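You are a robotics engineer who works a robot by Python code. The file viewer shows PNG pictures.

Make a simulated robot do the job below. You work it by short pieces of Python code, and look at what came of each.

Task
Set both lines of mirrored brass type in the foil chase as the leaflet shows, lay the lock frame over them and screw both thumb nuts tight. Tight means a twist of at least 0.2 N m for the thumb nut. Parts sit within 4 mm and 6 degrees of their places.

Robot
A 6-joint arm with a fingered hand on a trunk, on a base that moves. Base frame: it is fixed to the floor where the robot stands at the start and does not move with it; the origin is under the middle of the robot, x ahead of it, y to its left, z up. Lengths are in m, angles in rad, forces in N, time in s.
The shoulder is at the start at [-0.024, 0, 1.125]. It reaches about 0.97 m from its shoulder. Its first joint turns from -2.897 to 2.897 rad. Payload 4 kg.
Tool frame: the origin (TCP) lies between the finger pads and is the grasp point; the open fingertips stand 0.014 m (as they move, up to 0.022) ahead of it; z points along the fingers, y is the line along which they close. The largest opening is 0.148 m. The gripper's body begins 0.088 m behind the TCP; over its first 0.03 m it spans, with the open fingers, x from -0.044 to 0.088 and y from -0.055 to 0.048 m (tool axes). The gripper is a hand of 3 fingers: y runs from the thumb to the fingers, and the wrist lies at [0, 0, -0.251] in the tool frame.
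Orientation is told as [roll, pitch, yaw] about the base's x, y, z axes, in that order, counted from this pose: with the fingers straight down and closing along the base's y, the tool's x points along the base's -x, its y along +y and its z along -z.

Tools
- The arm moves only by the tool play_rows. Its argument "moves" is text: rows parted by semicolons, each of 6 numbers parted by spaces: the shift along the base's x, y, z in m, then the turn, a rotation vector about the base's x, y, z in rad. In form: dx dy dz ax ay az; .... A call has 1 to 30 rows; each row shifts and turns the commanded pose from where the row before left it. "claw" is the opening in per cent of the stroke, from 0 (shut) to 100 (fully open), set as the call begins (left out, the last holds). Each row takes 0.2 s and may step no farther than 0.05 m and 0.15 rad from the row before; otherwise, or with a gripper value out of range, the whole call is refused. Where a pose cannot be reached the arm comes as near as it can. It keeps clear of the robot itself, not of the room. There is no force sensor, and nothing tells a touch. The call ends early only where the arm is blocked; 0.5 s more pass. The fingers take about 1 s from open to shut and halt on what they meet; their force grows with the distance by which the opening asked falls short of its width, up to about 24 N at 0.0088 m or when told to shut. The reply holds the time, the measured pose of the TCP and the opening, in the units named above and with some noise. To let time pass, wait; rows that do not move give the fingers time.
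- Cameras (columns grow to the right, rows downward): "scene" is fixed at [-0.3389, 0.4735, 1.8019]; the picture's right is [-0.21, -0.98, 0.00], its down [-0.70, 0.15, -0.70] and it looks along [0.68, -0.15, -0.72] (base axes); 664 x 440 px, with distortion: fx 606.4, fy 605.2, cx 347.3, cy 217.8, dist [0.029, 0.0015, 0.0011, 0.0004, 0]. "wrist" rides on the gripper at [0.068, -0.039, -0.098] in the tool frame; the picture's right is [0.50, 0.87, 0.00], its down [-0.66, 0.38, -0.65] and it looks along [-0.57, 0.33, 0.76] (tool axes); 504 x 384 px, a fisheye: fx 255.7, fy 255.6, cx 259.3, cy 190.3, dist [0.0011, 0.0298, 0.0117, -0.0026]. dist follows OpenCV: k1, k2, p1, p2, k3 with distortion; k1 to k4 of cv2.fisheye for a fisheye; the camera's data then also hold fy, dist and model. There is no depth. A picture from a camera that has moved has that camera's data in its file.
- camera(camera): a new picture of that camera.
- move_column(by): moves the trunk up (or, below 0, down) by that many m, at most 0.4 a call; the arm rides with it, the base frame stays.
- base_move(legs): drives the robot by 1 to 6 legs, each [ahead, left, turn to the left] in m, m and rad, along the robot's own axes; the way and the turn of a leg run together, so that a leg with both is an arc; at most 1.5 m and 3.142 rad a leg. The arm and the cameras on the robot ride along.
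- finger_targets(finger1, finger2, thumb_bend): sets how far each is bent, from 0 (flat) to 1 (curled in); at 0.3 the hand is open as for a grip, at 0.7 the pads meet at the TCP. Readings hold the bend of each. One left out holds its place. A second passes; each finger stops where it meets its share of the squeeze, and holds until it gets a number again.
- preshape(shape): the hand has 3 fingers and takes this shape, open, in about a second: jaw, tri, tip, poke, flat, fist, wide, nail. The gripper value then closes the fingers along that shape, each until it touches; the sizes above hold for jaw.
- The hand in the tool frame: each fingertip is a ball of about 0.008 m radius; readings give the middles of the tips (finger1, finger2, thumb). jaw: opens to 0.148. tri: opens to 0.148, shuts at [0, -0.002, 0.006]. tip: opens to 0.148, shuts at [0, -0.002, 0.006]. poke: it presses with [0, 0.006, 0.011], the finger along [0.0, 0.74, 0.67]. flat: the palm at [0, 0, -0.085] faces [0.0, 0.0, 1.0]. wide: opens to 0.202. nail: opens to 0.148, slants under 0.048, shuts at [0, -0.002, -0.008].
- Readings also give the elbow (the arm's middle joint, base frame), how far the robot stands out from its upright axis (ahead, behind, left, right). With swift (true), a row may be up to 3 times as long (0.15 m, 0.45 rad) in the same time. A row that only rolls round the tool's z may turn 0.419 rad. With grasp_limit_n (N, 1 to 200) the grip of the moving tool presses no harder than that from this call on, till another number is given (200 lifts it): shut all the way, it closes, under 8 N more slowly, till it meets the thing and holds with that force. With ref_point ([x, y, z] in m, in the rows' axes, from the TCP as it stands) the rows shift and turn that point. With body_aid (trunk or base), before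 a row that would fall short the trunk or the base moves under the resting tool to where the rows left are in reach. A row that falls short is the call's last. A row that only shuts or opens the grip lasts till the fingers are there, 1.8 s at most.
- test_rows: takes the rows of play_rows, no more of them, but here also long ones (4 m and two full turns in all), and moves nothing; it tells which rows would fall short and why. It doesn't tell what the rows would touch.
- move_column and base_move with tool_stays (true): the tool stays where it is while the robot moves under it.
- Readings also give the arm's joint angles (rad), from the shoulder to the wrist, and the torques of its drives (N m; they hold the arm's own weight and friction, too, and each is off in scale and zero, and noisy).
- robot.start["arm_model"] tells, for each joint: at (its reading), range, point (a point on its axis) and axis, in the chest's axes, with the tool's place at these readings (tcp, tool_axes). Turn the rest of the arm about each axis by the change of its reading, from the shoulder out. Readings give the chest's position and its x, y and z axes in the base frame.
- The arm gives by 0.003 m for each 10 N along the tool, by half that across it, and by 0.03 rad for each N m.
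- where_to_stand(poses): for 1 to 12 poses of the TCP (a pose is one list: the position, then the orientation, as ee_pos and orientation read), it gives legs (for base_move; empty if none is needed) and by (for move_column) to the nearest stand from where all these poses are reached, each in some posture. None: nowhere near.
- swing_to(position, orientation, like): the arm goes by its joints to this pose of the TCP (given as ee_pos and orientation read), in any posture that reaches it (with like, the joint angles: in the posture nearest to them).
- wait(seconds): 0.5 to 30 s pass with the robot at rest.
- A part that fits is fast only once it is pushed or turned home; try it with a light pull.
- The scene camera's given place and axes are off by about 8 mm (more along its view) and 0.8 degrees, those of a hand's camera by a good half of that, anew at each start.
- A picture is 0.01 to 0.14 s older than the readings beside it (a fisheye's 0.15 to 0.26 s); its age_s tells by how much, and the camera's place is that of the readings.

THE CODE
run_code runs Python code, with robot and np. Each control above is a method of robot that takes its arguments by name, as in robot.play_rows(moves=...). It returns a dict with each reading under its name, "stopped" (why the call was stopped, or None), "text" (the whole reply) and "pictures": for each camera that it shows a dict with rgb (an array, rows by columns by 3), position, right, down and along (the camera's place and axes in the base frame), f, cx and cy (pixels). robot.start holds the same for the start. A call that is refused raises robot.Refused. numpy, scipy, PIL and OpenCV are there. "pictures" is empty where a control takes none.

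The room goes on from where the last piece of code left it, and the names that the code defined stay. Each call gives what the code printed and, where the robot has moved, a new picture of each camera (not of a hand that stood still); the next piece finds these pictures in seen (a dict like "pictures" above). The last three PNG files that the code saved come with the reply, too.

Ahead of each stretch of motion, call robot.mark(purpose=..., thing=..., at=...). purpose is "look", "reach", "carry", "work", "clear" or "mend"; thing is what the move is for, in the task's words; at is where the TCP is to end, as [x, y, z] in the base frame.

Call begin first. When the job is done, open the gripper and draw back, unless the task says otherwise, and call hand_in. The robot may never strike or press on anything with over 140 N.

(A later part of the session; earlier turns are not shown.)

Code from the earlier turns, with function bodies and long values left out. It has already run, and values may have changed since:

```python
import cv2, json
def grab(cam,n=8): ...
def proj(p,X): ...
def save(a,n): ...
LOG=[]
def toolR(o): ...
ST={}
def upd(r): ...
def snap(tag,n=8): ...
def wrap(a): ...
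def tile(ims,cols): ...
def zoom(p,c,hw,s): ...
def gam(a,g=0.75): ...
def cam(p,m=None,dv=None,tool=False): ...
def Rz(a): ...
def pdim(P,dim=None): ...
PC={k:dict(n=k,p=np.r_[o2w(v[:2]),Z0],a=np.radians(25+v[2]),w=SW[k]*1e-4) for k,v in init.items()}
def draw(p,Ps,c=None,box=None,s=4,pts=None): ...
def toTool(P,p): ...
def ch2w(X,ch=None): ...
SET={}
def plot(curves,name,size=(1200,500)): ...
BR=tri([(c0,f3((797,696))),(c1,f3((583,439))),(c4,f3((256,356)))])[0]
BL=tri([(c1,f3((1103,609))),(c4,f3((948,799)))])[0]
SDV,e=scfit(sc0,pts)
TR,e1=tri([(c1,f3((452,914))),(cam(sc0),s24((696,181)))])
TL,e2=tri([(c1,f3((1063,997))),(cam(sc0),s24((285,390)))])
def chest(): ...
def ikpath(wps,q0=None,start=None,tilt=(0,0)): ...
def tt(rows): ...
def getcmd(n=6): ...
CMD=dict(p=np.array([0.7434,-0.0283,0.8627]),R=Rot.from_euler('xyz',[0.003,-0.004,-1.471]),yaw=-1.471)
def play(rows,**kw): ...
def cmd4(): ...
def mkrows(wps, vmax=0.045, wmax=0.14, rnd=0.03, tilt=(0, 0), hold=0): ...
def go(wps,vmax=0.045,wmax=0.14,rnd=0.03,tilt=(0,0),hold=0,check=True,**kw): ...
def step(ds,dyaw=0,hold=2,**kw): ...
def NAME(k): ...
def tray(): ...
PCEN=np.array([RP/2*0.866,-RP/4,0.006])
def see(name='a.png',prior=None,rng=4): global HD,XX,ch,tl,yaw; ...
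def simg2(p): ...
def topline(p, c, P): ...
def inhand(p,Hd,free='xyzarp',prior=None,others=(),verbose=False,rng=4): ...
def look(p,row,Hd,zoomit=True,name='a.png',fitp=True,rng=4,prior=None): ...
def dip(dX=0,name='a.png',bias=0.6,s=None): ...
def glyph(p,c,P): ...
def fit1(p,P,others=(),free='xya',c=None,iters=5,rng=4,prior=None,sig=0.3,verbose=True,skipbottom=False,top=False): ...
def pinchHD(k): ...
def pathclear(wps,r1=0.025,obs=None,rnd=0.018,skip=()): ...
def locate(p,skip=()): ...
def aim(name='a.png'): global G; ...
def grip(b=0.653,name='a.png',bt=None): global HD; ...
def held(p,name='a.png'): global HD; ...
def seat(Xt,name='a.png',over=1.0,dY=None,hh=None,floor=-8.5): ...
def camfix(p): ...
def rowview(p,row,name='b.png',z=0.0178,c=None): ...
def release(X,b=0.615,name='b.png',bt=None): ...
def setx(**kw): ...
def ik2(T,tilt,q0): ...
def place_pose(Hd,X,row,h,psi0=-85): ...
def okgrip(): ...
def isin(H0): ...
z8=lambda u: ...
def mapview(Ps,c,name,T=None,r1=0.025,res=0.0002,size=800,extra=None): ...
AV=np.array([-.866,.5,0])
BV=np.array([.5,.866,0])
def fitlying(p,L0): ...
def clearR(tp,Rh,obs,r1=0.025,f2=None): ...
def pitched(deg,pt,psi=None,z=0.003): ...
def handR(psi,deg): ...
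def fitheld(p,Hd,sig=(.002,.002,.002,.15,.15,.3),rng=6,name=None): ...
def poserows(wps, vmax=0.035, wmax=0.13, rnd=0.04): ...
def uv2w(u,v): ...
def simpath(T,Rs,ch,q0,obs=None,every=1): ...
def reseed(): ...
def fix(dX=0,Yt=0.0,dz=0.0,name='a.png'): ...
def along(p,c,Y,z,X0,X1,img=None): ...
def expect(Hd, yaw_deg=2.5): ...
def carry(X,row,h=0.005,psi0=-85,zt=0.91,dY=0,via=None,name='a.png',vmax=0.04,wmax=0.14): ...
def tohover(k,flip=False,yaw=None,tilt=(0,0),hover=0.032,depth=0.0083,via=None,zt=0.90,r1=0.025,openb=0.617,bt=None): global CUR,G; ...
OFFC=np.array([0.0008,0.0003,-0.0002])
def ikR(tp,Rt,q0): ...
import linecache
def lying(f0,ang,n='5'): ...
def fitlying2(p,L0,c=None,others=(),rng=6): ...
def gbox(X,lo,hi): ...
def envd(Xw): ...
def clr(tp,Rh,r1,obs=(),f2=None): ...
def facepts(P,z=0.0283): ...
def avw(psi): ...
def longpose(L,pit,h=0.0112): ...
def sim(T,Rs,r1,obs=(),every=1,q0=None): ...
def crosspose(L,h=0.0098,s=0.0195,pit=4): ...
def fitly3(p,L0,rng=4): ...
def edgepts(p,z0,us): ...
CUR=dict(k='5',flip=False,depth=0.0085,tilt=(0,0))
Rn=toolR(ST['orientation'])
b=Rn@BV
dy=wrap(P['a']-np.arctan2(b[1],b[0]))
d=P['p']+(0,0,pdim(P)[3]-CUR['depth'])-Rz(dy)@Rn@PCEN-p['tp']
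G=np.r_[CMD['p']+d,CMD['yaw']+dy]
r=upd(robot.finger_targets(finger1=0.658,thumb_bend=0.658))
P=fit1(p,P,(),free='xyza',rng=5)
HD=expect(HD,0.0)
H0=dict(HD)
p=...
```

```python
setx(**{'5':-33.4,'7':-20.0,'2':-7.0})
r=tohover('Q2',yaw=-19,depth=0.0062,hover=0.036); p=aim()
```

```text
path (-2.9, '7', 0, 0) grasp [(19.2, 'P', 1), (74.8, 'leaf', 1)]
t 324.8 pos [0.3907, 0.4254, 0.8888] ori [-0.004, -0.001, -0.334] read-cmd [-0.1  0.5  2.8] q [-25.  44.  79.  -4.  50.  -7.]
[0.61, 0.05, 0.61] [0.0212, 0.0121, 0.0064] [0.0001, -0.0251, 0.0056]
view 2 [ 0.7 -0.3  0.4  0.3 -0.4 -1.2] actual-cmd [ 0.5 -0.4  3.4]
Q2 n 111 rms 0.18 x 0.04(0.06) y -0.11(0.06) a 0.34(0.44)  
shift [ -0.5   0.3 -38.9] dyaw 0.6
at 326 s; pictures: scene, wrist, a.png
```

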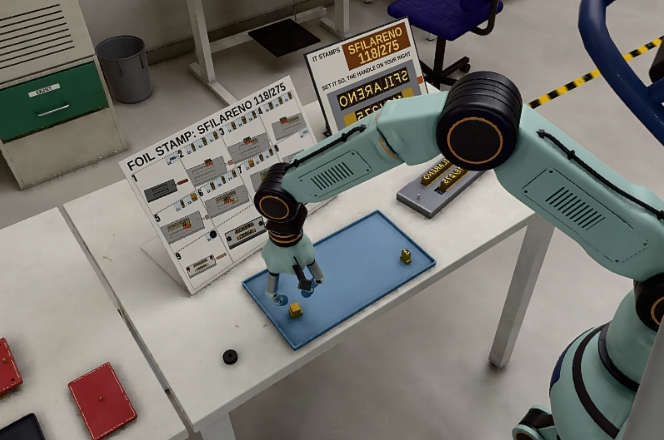

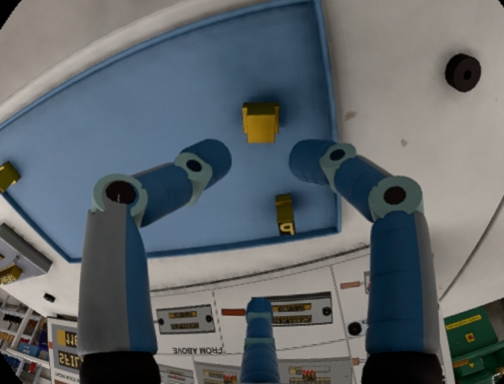

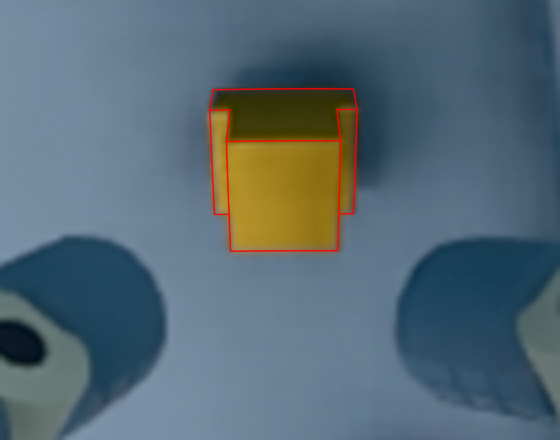

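```python
p=grip(b=0.658,name='b.png'); okgrip()
ks=sorted([k for k in linecache.cache if k.startswith('code')],key=lambda s:int(s[4:]))
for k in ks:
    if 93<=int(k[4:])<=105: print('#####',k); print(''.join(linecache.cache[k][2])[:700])
```

```text
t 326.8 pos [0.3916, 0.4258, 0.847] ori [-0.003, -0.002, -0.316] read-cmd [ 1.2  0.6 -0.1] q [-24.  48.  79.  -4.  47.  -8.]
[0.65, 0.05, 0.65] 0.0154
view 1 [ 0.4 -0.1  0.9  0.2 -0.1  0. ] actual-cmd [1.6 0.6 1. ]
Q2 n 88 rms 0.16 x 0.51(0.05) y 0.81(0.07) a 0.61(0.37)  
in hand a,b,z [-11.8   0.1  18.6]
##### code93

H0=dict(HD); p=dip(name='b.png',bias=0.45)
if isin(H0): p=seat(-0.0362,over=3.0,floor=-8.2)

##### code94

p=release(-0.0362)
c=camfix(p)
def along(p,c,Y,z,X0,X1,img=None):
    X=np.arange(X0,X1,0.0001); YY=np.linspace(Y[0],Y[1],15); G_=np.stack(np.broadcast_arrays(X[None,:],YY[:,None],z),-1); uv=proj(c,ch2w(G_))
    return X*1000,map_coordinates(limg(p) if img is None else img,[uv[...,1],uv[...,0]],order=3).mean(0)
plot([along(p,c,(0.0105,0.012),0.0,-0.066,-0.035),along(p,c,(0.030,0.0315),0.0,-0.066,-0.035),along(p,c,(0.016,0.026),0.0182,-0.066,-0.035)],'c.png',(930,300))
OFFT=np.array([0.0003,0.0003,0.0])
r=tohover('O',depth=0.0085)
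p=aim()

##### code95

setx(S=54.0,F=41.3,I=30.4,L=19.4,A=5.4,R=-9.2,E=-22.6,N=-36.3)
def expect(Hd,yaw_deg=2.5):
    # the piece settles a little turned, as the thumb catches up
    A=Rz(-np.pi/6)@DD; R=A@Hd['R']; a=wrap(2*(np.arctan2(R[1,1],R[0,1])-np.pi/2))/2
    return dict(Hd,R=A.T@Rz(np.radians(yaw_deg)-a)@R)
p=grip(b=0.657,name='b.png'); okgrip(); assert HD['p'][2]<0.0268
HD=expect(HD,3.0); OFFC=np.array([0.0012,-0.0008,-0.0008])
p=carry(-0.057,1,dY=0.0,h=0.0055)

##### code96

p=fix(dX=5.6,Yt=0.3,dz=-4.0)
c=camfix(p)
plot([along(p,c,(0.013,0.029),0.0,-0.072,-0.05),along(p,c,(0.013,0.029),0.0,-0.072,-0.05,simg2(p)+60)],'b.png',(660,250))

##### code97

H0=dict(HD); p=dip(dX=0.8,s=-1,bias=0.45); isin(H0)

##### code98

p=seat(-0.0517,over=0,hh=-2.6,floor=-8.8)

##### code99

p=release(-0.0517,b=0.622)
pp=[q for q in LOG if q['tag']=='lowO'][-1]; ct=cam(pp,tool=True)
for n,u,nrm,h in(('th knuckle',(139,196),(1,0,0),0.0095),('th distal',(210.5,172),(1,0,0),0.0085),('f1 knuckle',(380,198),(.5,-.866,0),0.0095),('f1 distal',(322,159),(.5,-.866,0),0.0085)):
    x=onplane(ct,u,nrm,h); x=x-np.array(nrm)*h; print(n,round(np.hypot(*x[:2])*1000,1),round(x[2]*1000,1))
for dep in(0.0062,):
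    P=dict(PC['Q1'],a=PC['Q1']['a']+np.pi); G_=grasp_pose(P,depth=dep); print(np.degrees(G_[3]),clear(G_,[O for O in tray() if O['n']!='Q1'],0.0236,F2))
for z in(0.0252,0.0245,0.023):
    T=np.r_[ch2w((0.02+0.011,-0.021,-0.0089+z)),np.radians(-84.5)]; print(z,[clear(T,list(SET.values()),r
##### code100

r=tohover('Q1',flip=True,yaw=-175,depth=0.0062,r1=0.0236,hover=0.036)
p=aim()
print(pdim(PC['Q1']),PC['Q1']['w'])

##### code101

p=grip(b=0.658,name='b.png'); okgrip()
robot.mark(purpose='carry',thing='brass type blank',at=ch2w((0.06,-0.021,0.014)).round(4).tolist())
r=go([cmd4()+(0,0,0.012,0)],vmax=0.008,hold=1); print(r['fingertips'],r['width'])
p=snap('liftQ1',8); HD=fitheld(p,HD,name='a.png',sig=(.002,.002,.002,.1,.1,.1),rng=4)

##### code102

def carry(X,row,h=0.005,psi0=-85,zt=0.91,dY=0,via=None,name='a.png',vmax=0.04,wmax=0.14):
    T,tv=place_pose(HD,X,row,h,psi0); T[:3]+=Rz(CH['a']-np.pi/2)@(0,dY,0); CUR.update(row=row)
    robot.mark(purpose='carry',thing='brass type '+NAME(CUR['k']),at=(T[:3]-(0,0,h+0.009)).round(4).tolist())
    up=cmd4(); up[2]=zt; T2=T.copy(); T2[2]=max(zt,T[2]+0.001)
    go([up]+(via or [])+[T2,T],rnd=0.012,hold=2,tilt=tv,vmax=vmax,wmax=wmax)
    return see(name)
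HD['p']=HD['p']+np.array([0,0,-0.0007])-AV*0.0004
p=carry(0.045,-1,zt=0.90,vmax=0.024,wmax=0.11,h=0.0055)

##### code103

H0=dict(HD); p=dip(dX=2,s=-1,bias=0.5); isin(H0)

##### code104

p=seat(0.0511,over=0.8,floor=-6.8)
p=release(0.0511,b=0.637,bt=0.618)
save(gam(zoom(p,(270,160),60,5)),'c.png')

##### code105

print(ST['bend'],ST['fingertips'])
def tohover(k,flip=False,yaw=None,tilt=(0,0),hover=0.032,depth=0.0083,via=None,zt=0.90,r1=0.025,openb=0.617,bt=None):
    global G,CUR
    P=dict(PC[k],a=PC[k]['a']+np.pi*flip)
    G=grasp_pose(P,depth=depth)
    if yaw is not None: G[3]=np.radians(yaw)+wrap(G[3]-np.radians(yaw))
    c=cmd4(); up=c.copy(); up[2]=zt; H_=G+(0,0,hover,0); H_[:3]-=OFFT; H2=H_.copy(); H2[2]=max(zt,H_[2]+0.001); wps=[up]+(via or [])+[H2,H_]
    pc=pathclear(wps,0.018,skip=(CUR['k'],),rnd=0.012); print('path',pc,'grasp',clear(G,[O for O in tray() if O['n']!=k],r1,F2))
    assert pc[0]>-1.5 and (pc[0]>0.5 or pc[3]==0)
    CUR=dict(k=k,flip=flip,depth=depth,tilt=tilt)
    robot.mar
at 328 s; pictures: scene, wrist, b.png
```

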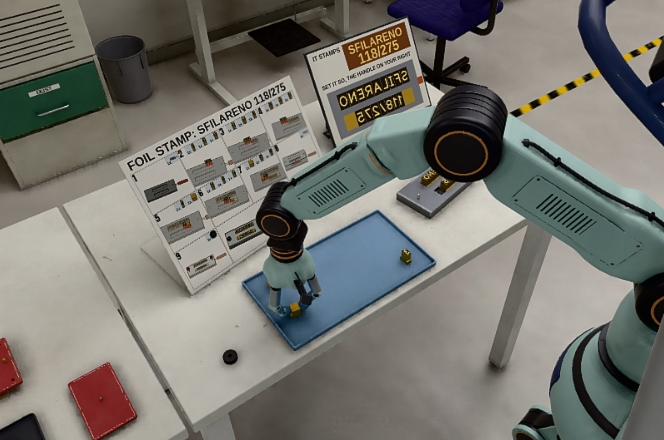

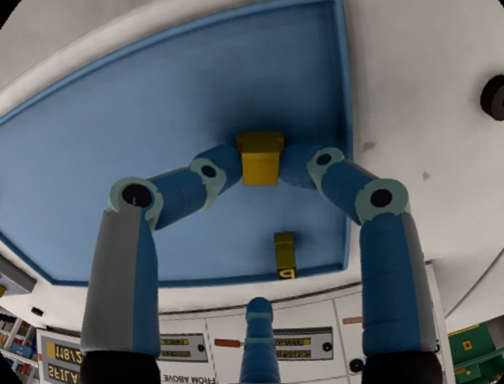

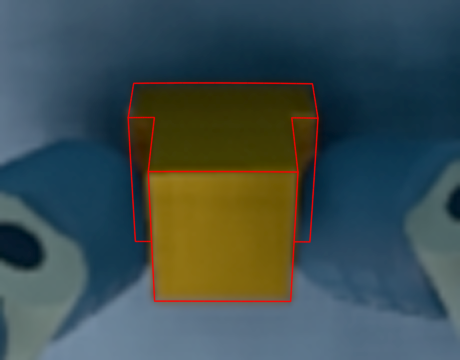

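```python
q1=[q for q in LOG if q['tag']=='pinchQ1'][-1]; print('Q1 was',toTool(q1['occ'][0],q1)['p'][2])
robot.mark(purpose='carry',thing='brass type blank',at=ch2w((-0.04,-0.021,0.012)).round(4).tolist())
r=go([cmd4()+(0,0,0.012,0)],vmax=0.008,hold=1); print(r['fingertips'],r['width'],r['bend'])
p=snap('liftQ2',8); HD=fitheld(p,HD,name='a.png',sig=(.002,.002,.002,.1,.1,.1),rng=4); print(HD['p']@AV,HD['p'][2])
```

```text
Q1 was 0.020358771484900548
t 329.0 pos [0.3908, 0.4251, 0.8602] ori [-0.003, -0.002, -0.318] read-cmd [ 0.4 -0.1  1.1] q [-24.  47.  79.  -4.  48.  -8.]
[[0.0151, 0.0084, 0.0056], [-0.0955, 0.0547, -0.012], [0.0, -0.0182, 0.0066]] 0.0151 [0.65, 0.05, 0.65]
held fit 90 [-0.2 -0.2 -1.  -0.9 -0.2 -1.7] pinch in piece [ 2.   0.9 15.4]
-0.011483236469494075 0.018406125377857133
at 329 s; pictures: scene, wrist, a.png
```

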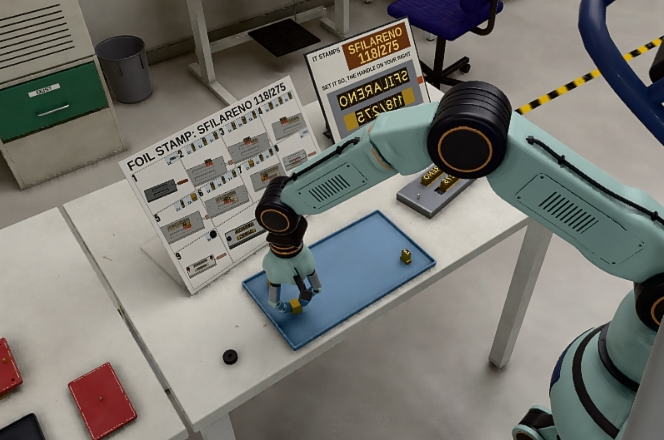

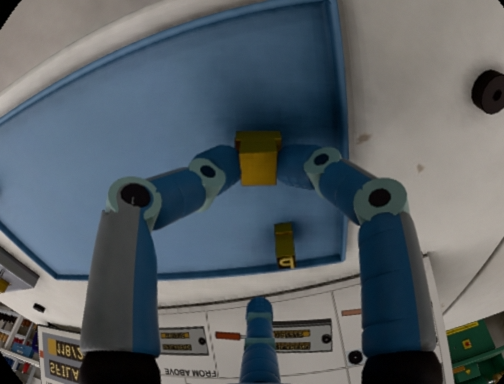

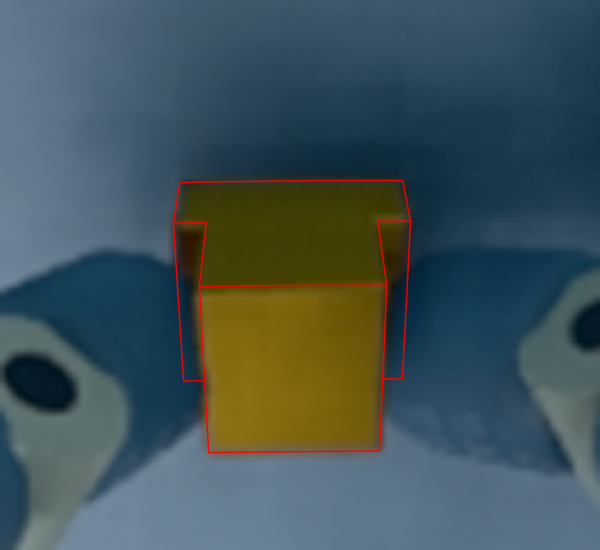

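```python
HD=expect(HD,1.0); print(OFFC)
p=carry(-0.0555,-1,zt=0.895,vmax=0.028,wmax=0.11,h=0.0055,dY=-0.0008)
```

```text
[ 0.0008  0.0003 -0.0002]
t 333.5 pos [0.6486, 0.035, 0.8718] ori [0.006, -0.003, -1.489] read-cmd [-0.2  0.6  0.8] q [23. 41. 89.  4. 43.  7.]
Q2 n 58 rms 0.15 x -0.13(0.38) y -0.13(0.11) z -0.10(0.38) a 1.60(0.80) r 1.17(1.25) p -0.12(1.70) top 75 1 
chase shift [-0.01 -0.7  -0.29] -0.1 89 | foot X -56.15 dY -0.64 h 6.62 yaw 1.86 leanX -2.2 leanY -0.7
actual-cmd [0.4 1.  1.1]
at 334 s; pictures: scene, wrist, a.png
```

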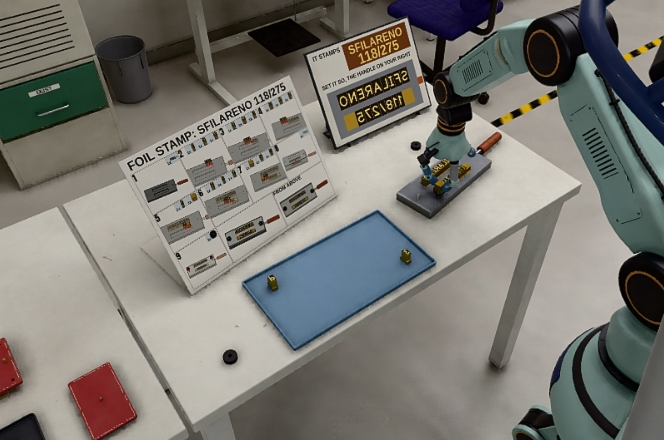

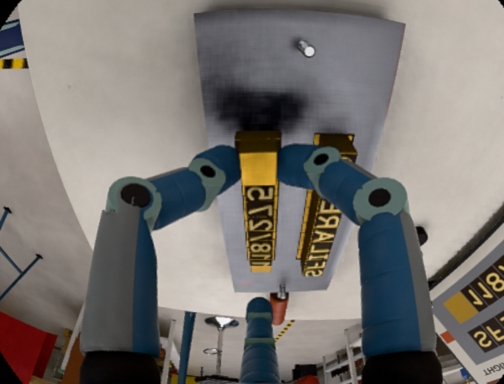

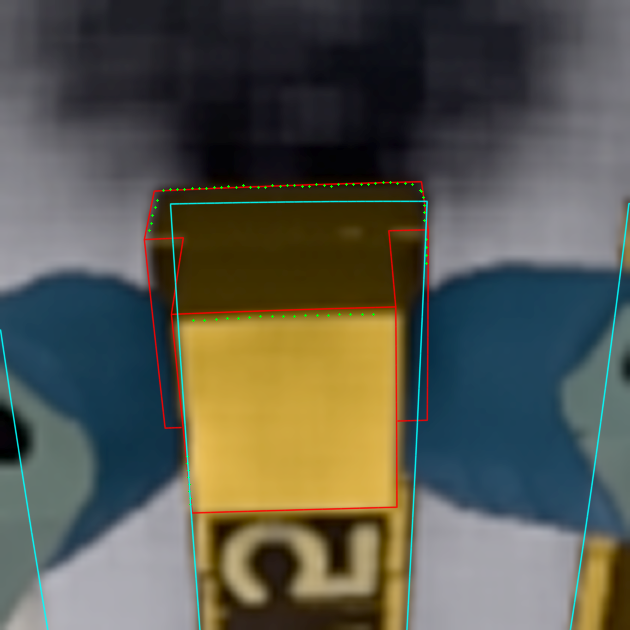

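```python
p=fix(dX=6.2,Yt=0.3,dz=-3.9)
c=camfix(p)
plot([along(p,c,(-0.029,-0.013),0.0,-0.072,-0.05),along(p,c,(-0.029,-0.013),0.0,-0.072,-0.05,simg2(p)+60)],'b.png',(660,250))
```

```text
Q2 n 59 rms 0.18 x -0.49(0.38) y -0.14(0.12) z 0.01(0.37) a 1.91(0.73) r 1.49(1.14) p -0.09(1.68) top 62 1 
chase shift [-0.02 -0.06 -0.2 ] -0.11 82 | foot X -50.55 dY 0.16 h 2.52 yaw 1.90 leanX -2.0 leanY -1.8
actual-cmd [0.1 0.8 0.8]
at 334 s; pictures: scene, wrist, a.png, b.png
```

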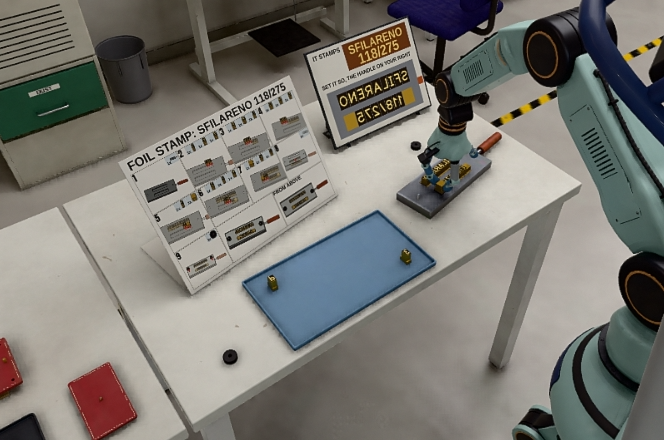

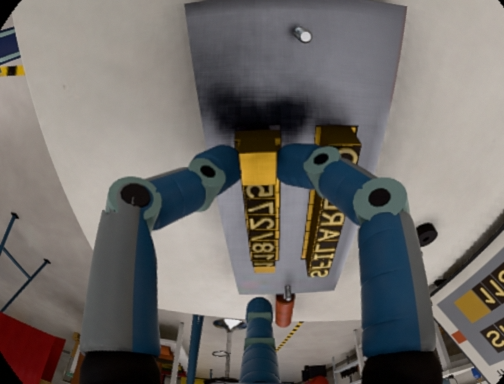

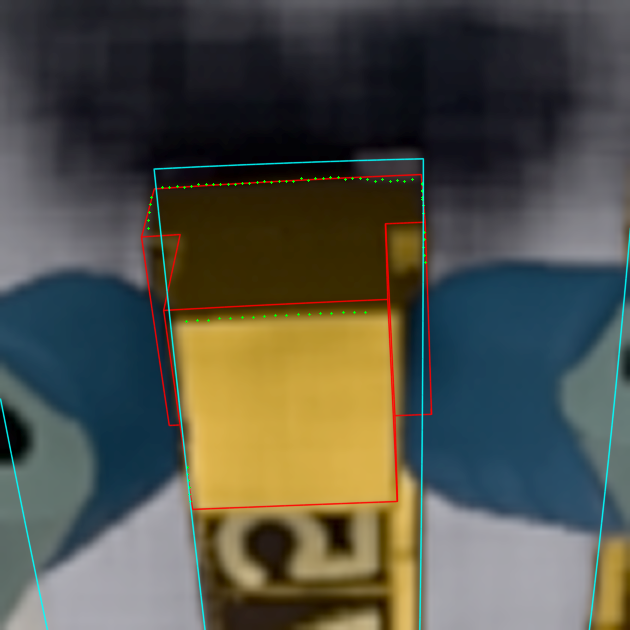

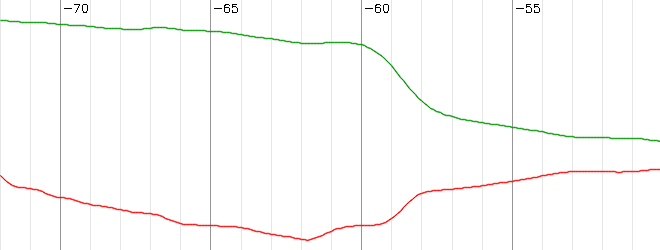

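```python
yaw=0.0; H0=dict(HD); p=dip(dX=0.9,s=-1,bias=0.5); print(isin(H0))
```

```text
t 335.7 asked [ 0.9  -0.46 -6.22] dyaw 0.0 tips [0.0159, 0.0069, 0.0058] [0.0, -0.0182, 0.0066] tau -21.53 -5.4
Q2 n 48 rms 0.16 x -0.19(0.53) y 0.15(0.26) z 0.36(0.81) a -0.10(1.15) r -1.55(1.99) p 0.01(1.70) top 66 1 
chase shift [-0.91  0.03 -1.7 ] -0.06 79 | foot X -48.77 dY -0.25 h -1.51 yaw 1.84 leanX -1.8 leanY -0.3
actual-cmd [1.  0.  2.6]
in moved in hand 0.01
True
at 336 s; pictures: scene, wrist, a.png
```

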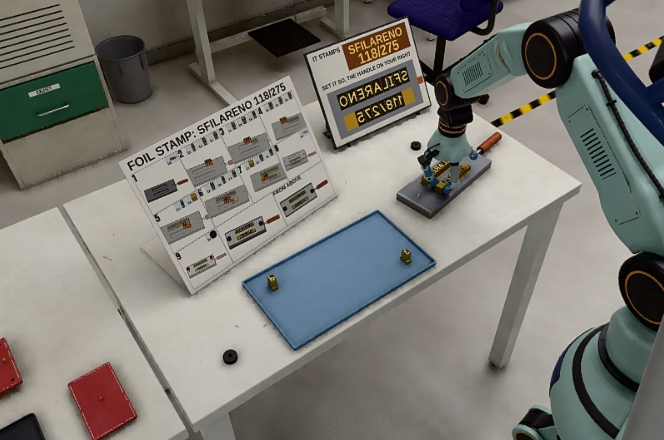

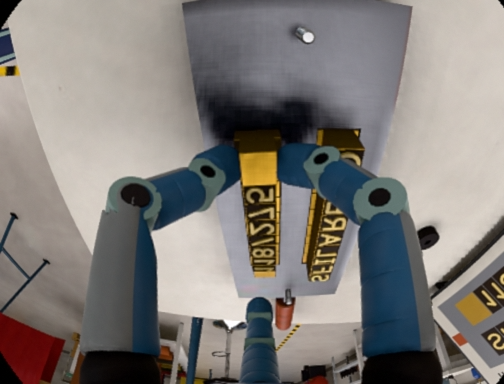

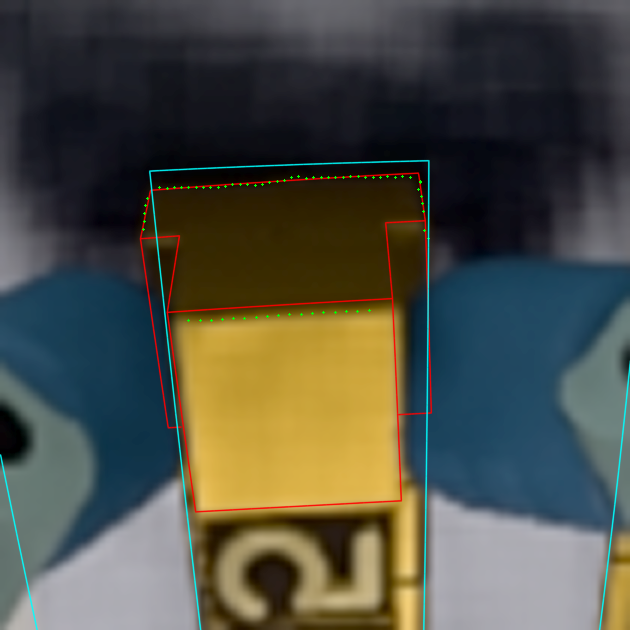

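```python
r=step([(-0.3,0.1,-1.7),(-0.2,0.1,-1.6)],hold=2); H0=dict(HD); p=see(prior=dict(z=0.001)); print(isin(H0))
```

```text
t 337.0 asked [-0.5  0.2 -3.3] tips [0.0159, 0.0089, 0.0061] [0.0, -0.0182, 0.0066] tau -21.47 -5.5
Q2 n 46 rms 0.22 x 2.02(0.60) y 0.69(0.29) z 0.68(0.94) a -1.13(1.32) r 1.11(2.20) p -0.06(1.71) top 78 1 
chase shift [-0.69  0.2  -1.34] -0.09 85 | foot X -48.88 dY 0.40 h -4.99 yaw 0.77 leanX -1.9 leanY -1.4
actual-cmd [-0.3  1.2  1.8]
NOT SURE moved in hand 2.12
False
at 337 s; pictures: scene, wrist, a.png
```

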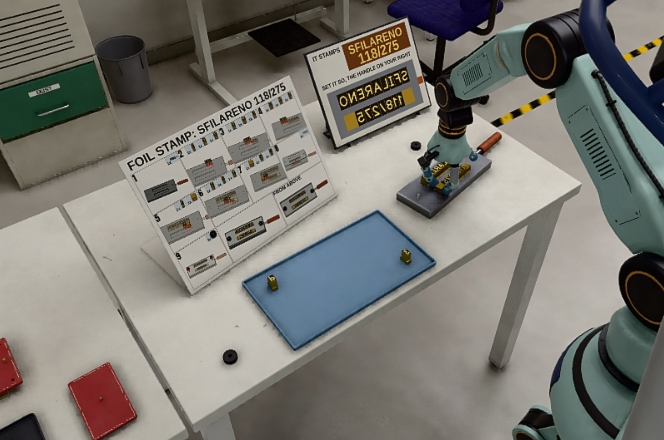

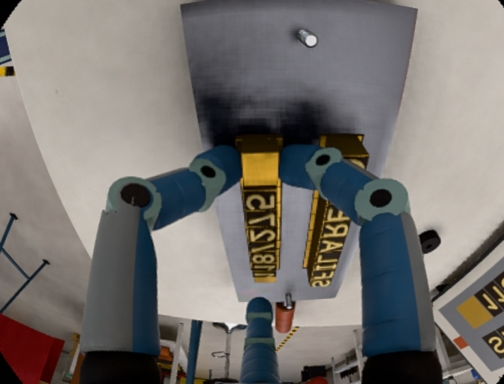

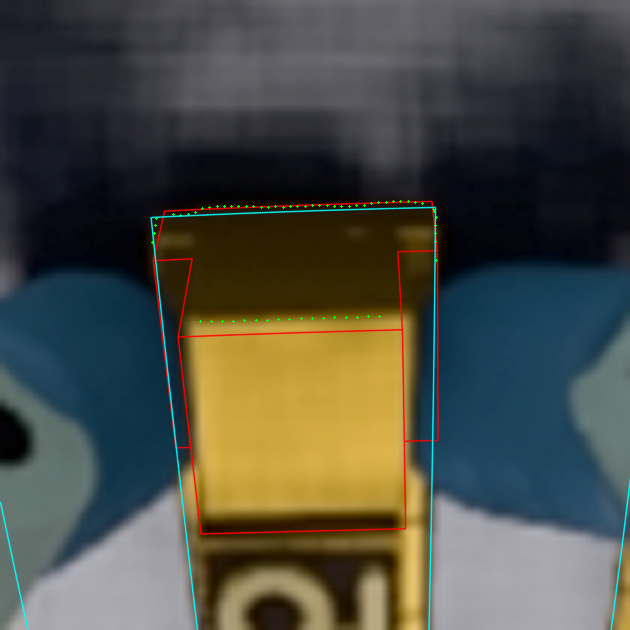

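```python
p=release(-0.0502,b=0.637,bt=0.618)
c=camfix(p); save(draw(p,[SET['Q2'],SET['5']],c=c,box=(205,100,320,220),s=6),'a.png')
```

```text
at 338 s; pictures: scene, wrist, b.png, a.png
```

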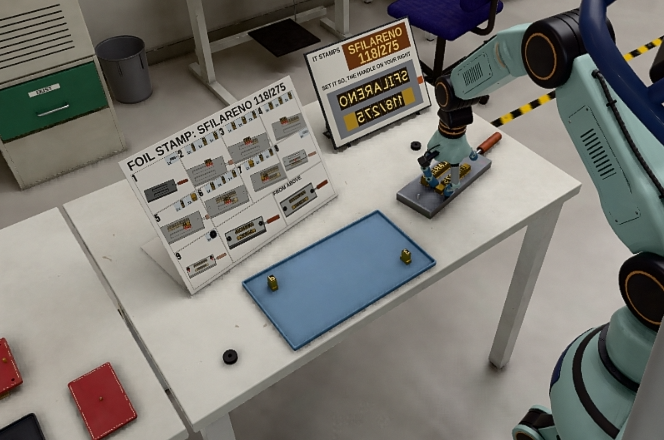

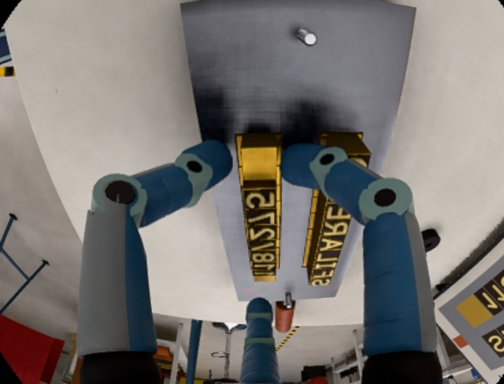

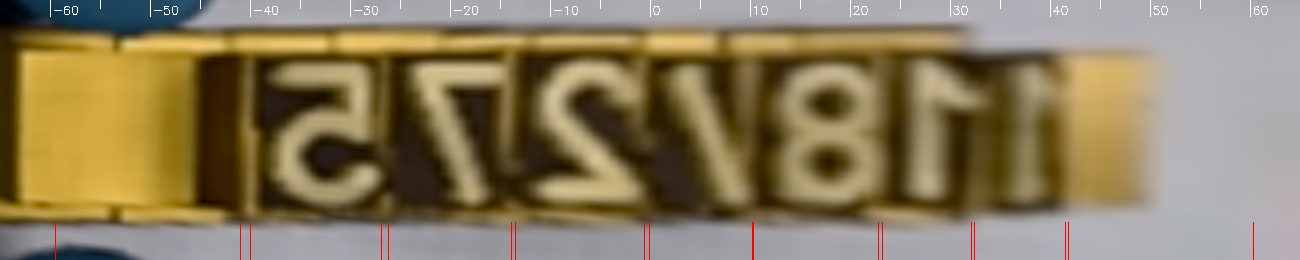

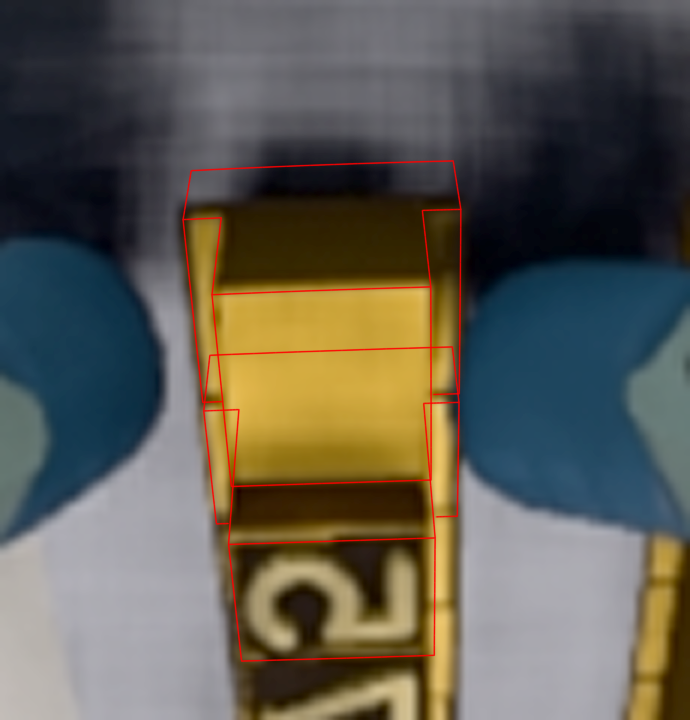

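```python
sc=grab('scene',30); sc['dv']=SDV; scc=cam(sc)
save(gam(cv2.resize(sc['rgb'][20:320,100:460],None,fx=3.6,fy=3.6,interpolation=cv2.INTER_LANCZOS4)),'a.png')
print(BR,BL,TR,TL)
def leafview(p,name=None,W=1300,c=None):
    c=c or cam(p); H=int(W*np.linalg.norm(TL-BL)/np.linalg.norm(BR-BL)); U,V=np.meshgrid(np.linspace(0,1,W),np.linspace(0,1,H))
    X=TL+U[...,None]*(TR-TL)+V[...,None]*(BL-TL); uv=proj(c,X).astype(np.float32); im=gam(cv2.remap(p['rgb'],uv[...,0],uv[...,1],cv2.INTER_CUBIC))
    if name: save(im,name)
    return im
leafview([q for q in LOG if q['tag']=='hover7'][-1],'b.png'); leafview(sc,'c.png',c=scc)
print([q['tag'] for q in LOG])
```

```text
[0.70044183 0.27206703 0.82786259] [0.46896243 0.62508343 0.82388047] [0.8246166  0.35500876 1.08979518] [0.59398963 0.70559631 1.08913961]
['afterbase', 'pinchshape', 'pinchshape2', 'overS1', 'overS2', 'overS3', 'atS', 'pinchS', 'pinchS2', 'reopenS', 'pinchS3', 'liftS', 'overChase', 'lowS', 'lowS2', 'lowS3', 'inS', 'downS', 'relS', 'hoverF', 'pinchF', 'lowF', 'lowF', 'lowF', 'relF', 'hoverI', 'pinchI', 'lowI', 'lowI', 'seatI', 'relI', 'hoverL', 'hoverL', 'pinchL', 'lowL', 'lowL', 'seatL', 'relL', 'hoverA', 'pinchA', 'lowA', 'lowA', 'seatA', 'relA', 'hoverR', 'pinchR', 'lowR', 'lowR', 'seatR', 'relR', 'hoverE', 'pinchE', 'lowE', 'lowE', 'lowE', 'seatE', 'relE', 'hoverN', 'pinchN', 'lowN', 'hoverNL', 'pinchNL', 'slidNL', 'hoverNL2', 'pinchNL2', 'arcNL', 'baseNL', 'pitchNL', 'standN', 'hoverN', 'pinchN', 'lowN', 'lowN', 'lowN', 'seatN', 'relN', 'hoverO', 'pinchO', 'lowO', 'lowO', 'lowO', 'seatO', 'relO', 'hoverQ1', 'pinchQ1', 'liftQ1', 'lowQ1', 'lowQ1', 'seatQ1', 'relQ1', 'hover1b', 'pinch1b', 'low1b', 'low1b', 'seat1b', 'rel1b', 'hover1a', 'pinch1a', 'low1a', 'low1a', 'seat1a', 'rel1a', 'hover8', 'pinch8', 'low8',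 'low8', 'seat8', 'rel8', 'hover/', 'pinch/', 'low/', 'low/', 'seat/', 'rel/', 'hover2', 'pinch2', 'low2', 'low2', 'low2', 'seat2', 'rel2', 'hover7', 'pinch7', 'low7', 'low7', 'seat7', 'rel7', 'hover5', 'pinch5', 'low5', 'hover5L', 'pinch5L', 'slid5L', 'rel5L', 'hover5L2', 'pinch5L2', 'pitch5L', 'down5L', 'down5L2', 'stand5', 'hover5b', 'pinch5b', 'low5', 'low5', 'seat5', 'rel5', 'hoverQ2', 'pinchQ2', 'liftQ2', 'lowQ2', 'lowQ2', 'lowQ2', 'lowQ2', 'relQ2']
at 338 s; pictures: a.png, b.png, c.png
```

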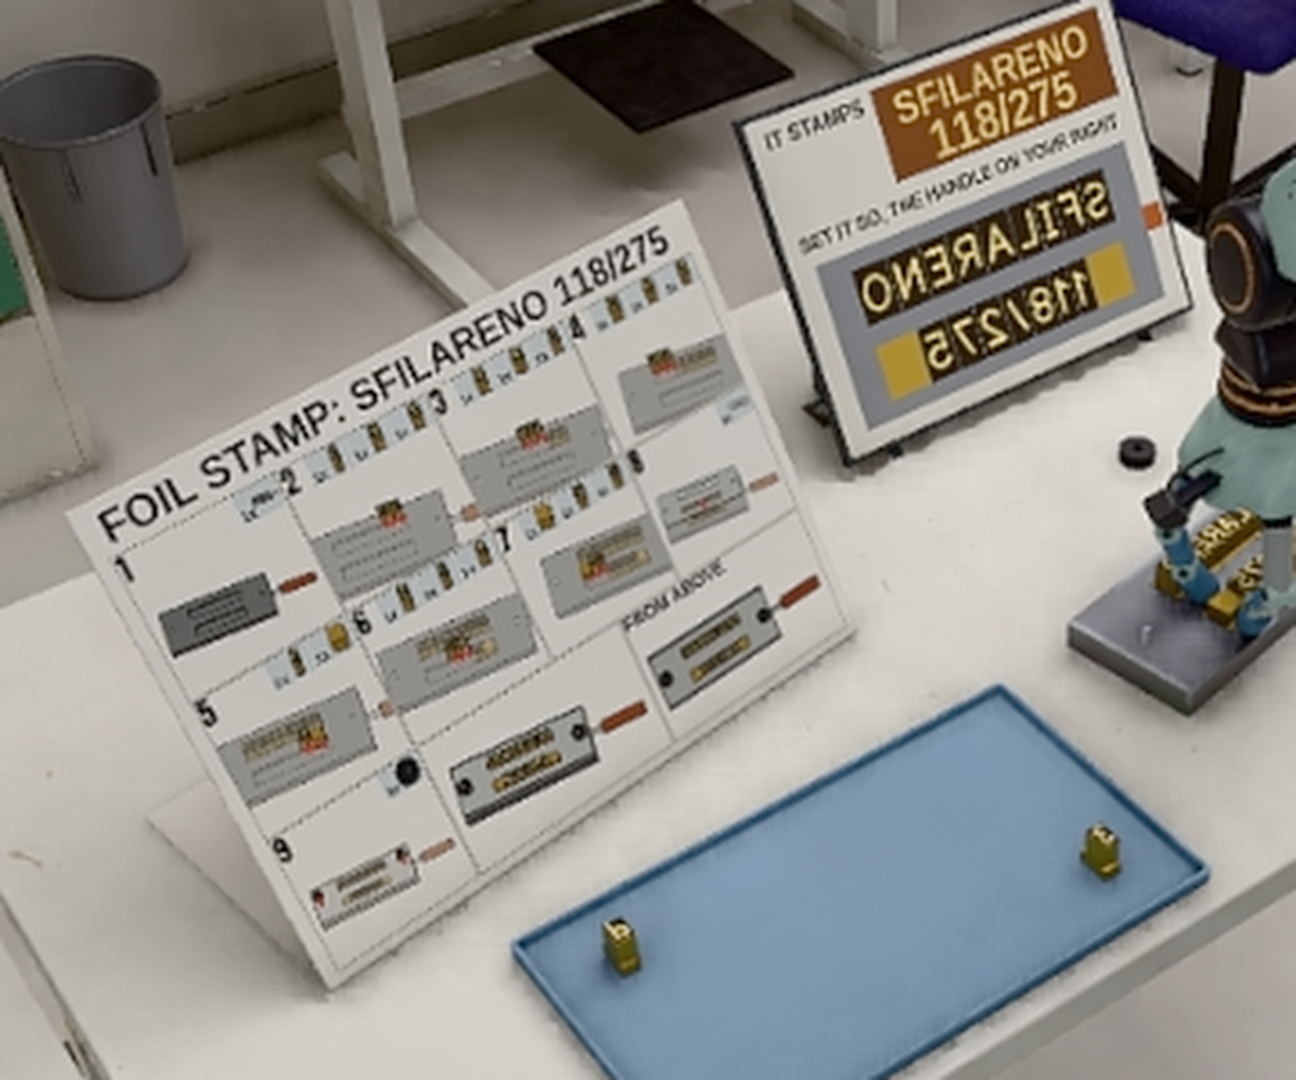

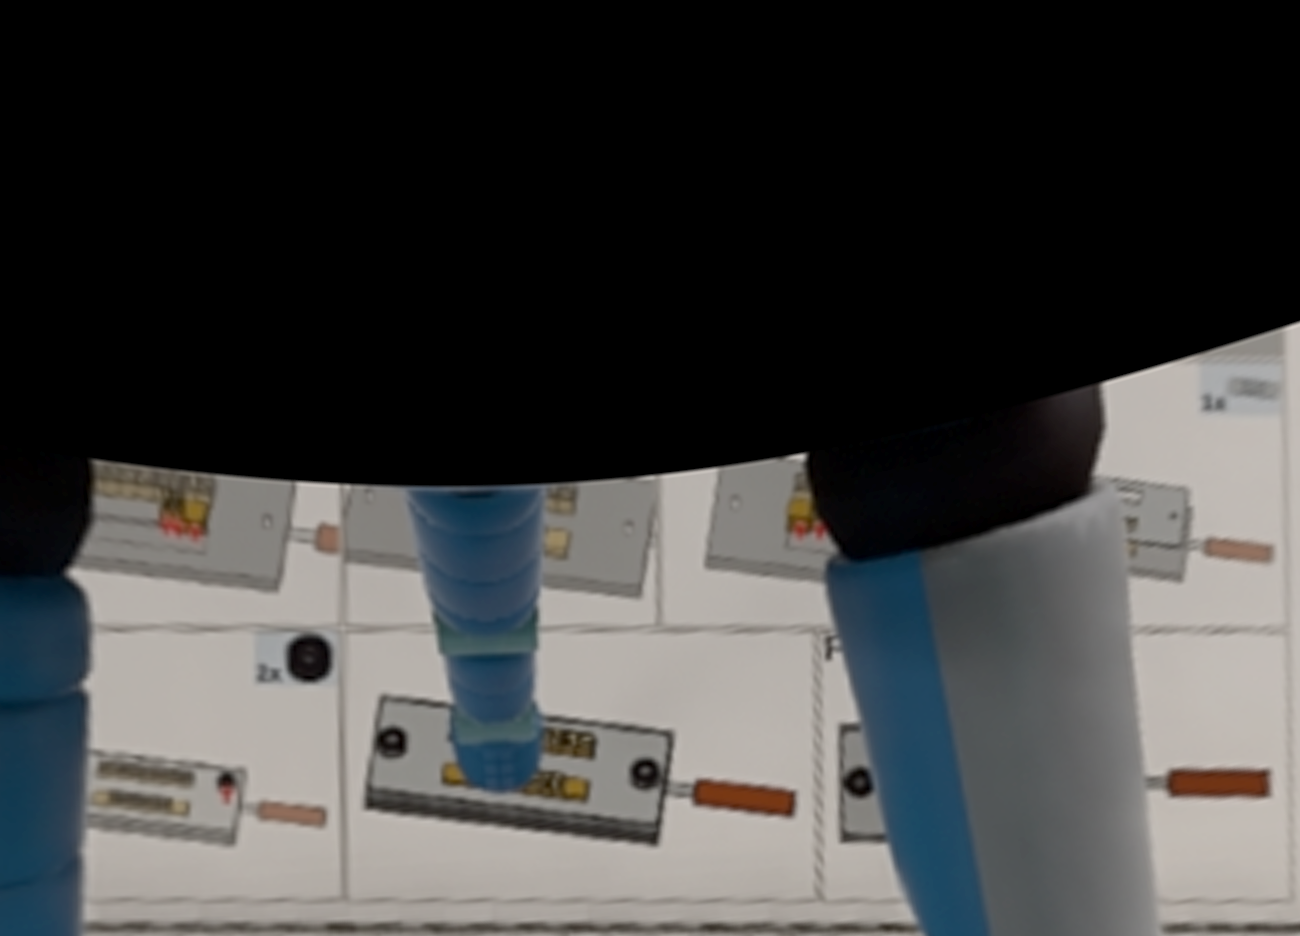

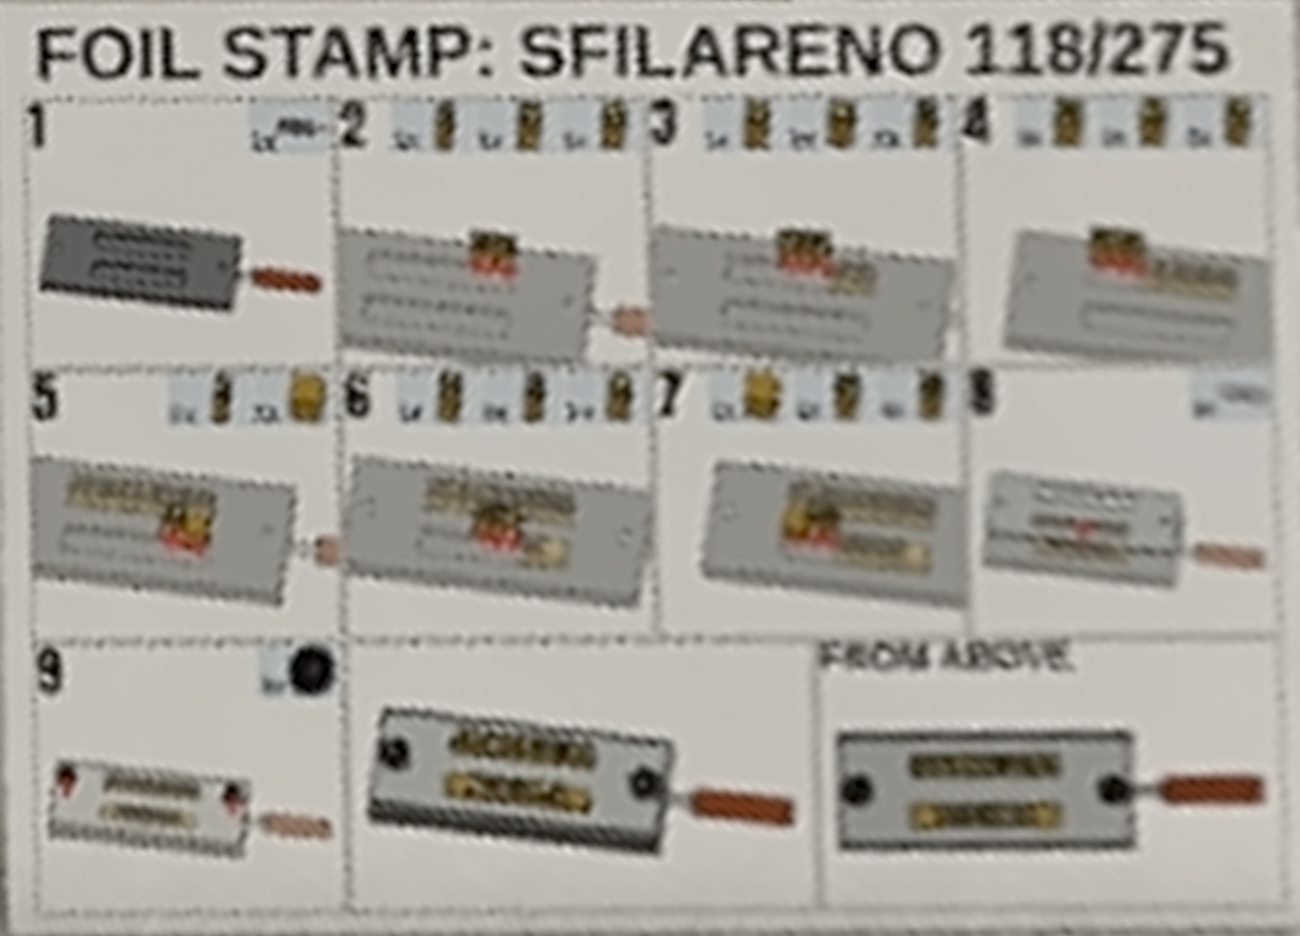

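```python
def persp(p,tgt,fov=50,size=(640,420),c=None):
    c=c or cam(p); f=(tgt-c['position']); f/=np.linalg.norm(f); r=np.cross(f,[0,0,1.]); r/=np.linalg.norm(r); d=np.cross(f,r); k=np.tan(np.radians(fov/2))/(size[0]/2)
    U,V=np.meshgrid((np.arange(size[0])-size[0]/2)*k,(np.arange(size[1])-size[1]/2)*k); X=c['position']+f+U[...,None]*r+V[...,None]*d
    uv=proj(c,X).astype(np.float32); return gam(cv2.remap(p['rgb'],uv[...,0],uv[...,1],cv2.INTER_CUBIC))
tg=np.array([0.93,0.43,0.83]); cand=[]
for i,q_ in enumerate(LOG):
    c=cam(q_); d=tg-c['position']; 
    if d@c['along']/np.linalg.norm(d)<0.1: continue
    uv=proj(c,tg[None])[0]
    if 5<uv[0]<499 and 5<uv[1]<379: cand.append((i,q_['tag'],c['position'].round(2),uv.round(0)))
for c_ in cand: print(c_)
save(gam(zoom(sc,(308,118),22,20)),'a.png')
```

```text
(0, 'afterbase', array([0.45, 0.14, 1.25]), array([174., 232.]))
(1, 'pinchshape', array([0.45, 0.14, 1.25]), array([174., 232.]))
(2, 'pinchshape2', array([0.45, 0.14, 1.25]), array([175., 232.]))
(3, 'overS1', array([0.48, 0.22, 1.07]), array([ 52., 229.]))
(4, 'overS2', array([0.31, 0.28, 0.99]), array([254., 345.]))
(5, 'overS3', array([0.31, 0.28, 0.99]), array([255., 346.]))
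(6, 'atS', array([0.31, 0.28, 0.95]), array([255., 361.]))
(7, 'pinchS', array([0.31, 0.28, 0.95]), array([255., 361.]))
(8, 'pinchS2', array([0.31, 0.28, 0.95]), array([255., 361.]))
(9, 'reopenS', array([0.31, 0.28, 0.95]), array([255., 361.]))
(10, 'pinchS3', array([0.32, 0.28, 0.95]), array([227., 362.]))
(11, 'liftS', array([0.32, 0.28, 1.  ]), array([226., 342.]))
(21, 'lowF', array([ 0.77, -0.06,  0.98]), array([ 19., 267.]))
(22, 'lowF', array([ 0.77, -0.06,  0.97]), array([ 15., 269.]))
(23, 'lowF', array([ 0.78, -0.07,  0.96]), array([ 19., 277.]))
(24, 'relF', array([ 0.78, -0.07,  0.96]), array([ 19., 277.]))
(38, 'hoverA', array([0.36, 0.27, 0.98]), array([414., 318.]))
(39, 'pinchA', array([0.35, 0.27, 0.96]), array([413., 333.]))
(50, 'hoverE', array([0.49, 0.08, 0.99]), array([ 12., 266.]))
(57, 'hoverN', array([0.36, 0.32, 0.99]), array([108., 317.]))
(58, 'pinchN', array([0.36, 0.32, 0.96]), array([101., 330.]))
(63, 'hoverNL2', array([0.36, 0.28, 0.96]), array([205., 328.]))
(64, 'pinchNL2', array([0.36, 0.28, 0.93]), array([205., 341.]))
(65, 'arcNL', array([0.34, 0.27, 0.95]), array([207., 338.]))
(66, 'baseNL', array([0.34, 0.27, 0.95]), array([210., 338.]))
(67, 'pitchNL', array([0.3 , 0.26, 0.82]), array([230.,  94.]))
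(68, 'standN', array([0.3 , 0.26, 0.81]), array([230.,  95.]))
(69, 'hoverN', array([0.34, 0.27, 0.99]), array([228., 346.]))
(70, 'pinchN', array([0.34, 0.27, 0.95]), array([224., 358.]))
(108, 'hover/', array([0.48, 0.26, 0.99]), array([276., 330.]))
(109, 'pinch/', array([0.48, 0.26, 0.95]), array([273., 346.]))
(121, 'hover7', array([0.39, 0.33, 0.99]), array([115., 316.]))
(122, 'pinch7', array([0.39, 0.33, 0.95]), array([116., 333.]))
(146, 'hoverQ2', array([0.31, 0.41, 0.99]), array([218., 345.]))
(147, 'pinchQ2', array([0.31, 0.41, 0.95]), array([212., 361.]))
(148, 'liftQ2', array([0.31, 0.41, 0.96]), array([212., 356.]))
at 338 s; pictures: a.png
```

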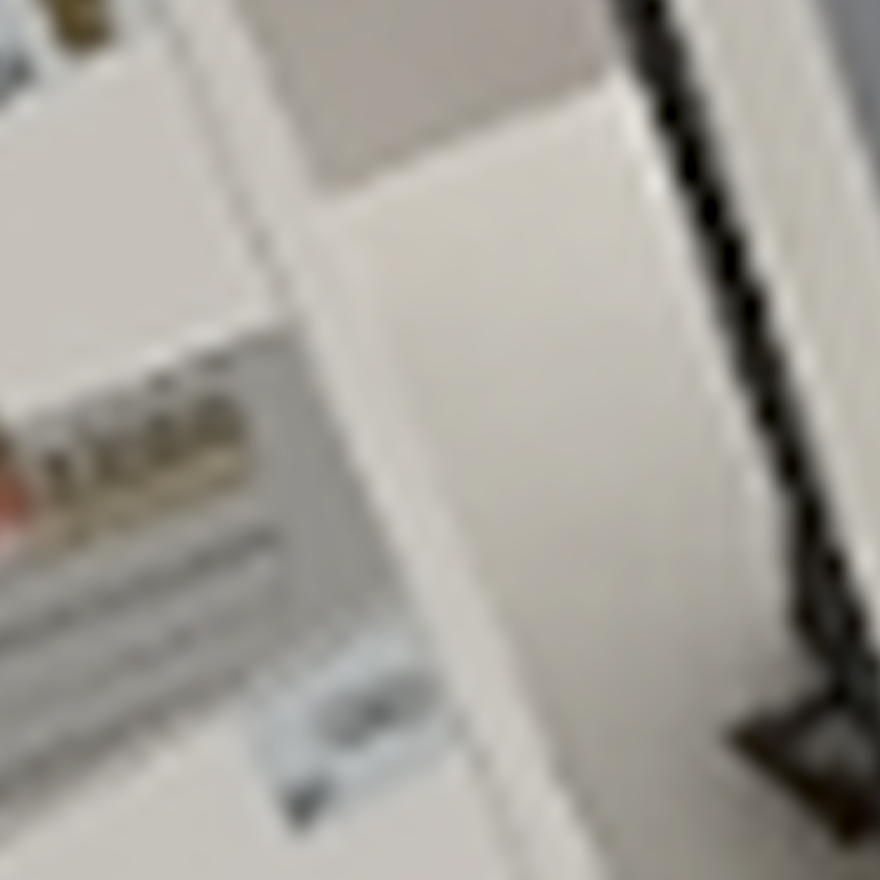

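```python
ims=[persp(LOG[i],np.array([0.88,0.40,0.86]),fov=60) for i in(0,3,21,23,50,len(LOG)-1)]
save(tile(ims,2),'a.png')
save(gam(cv2.resize(LOG[0]['rgb'],None,fx=2.4,fy=2.4,interpolation=cv2.INTER_CUBIC)),'b.png')
print(list(robot.start['pictures']))
```

```text
['scene', 'wrist']
at 338 s; pictures: a.png, b.png
```

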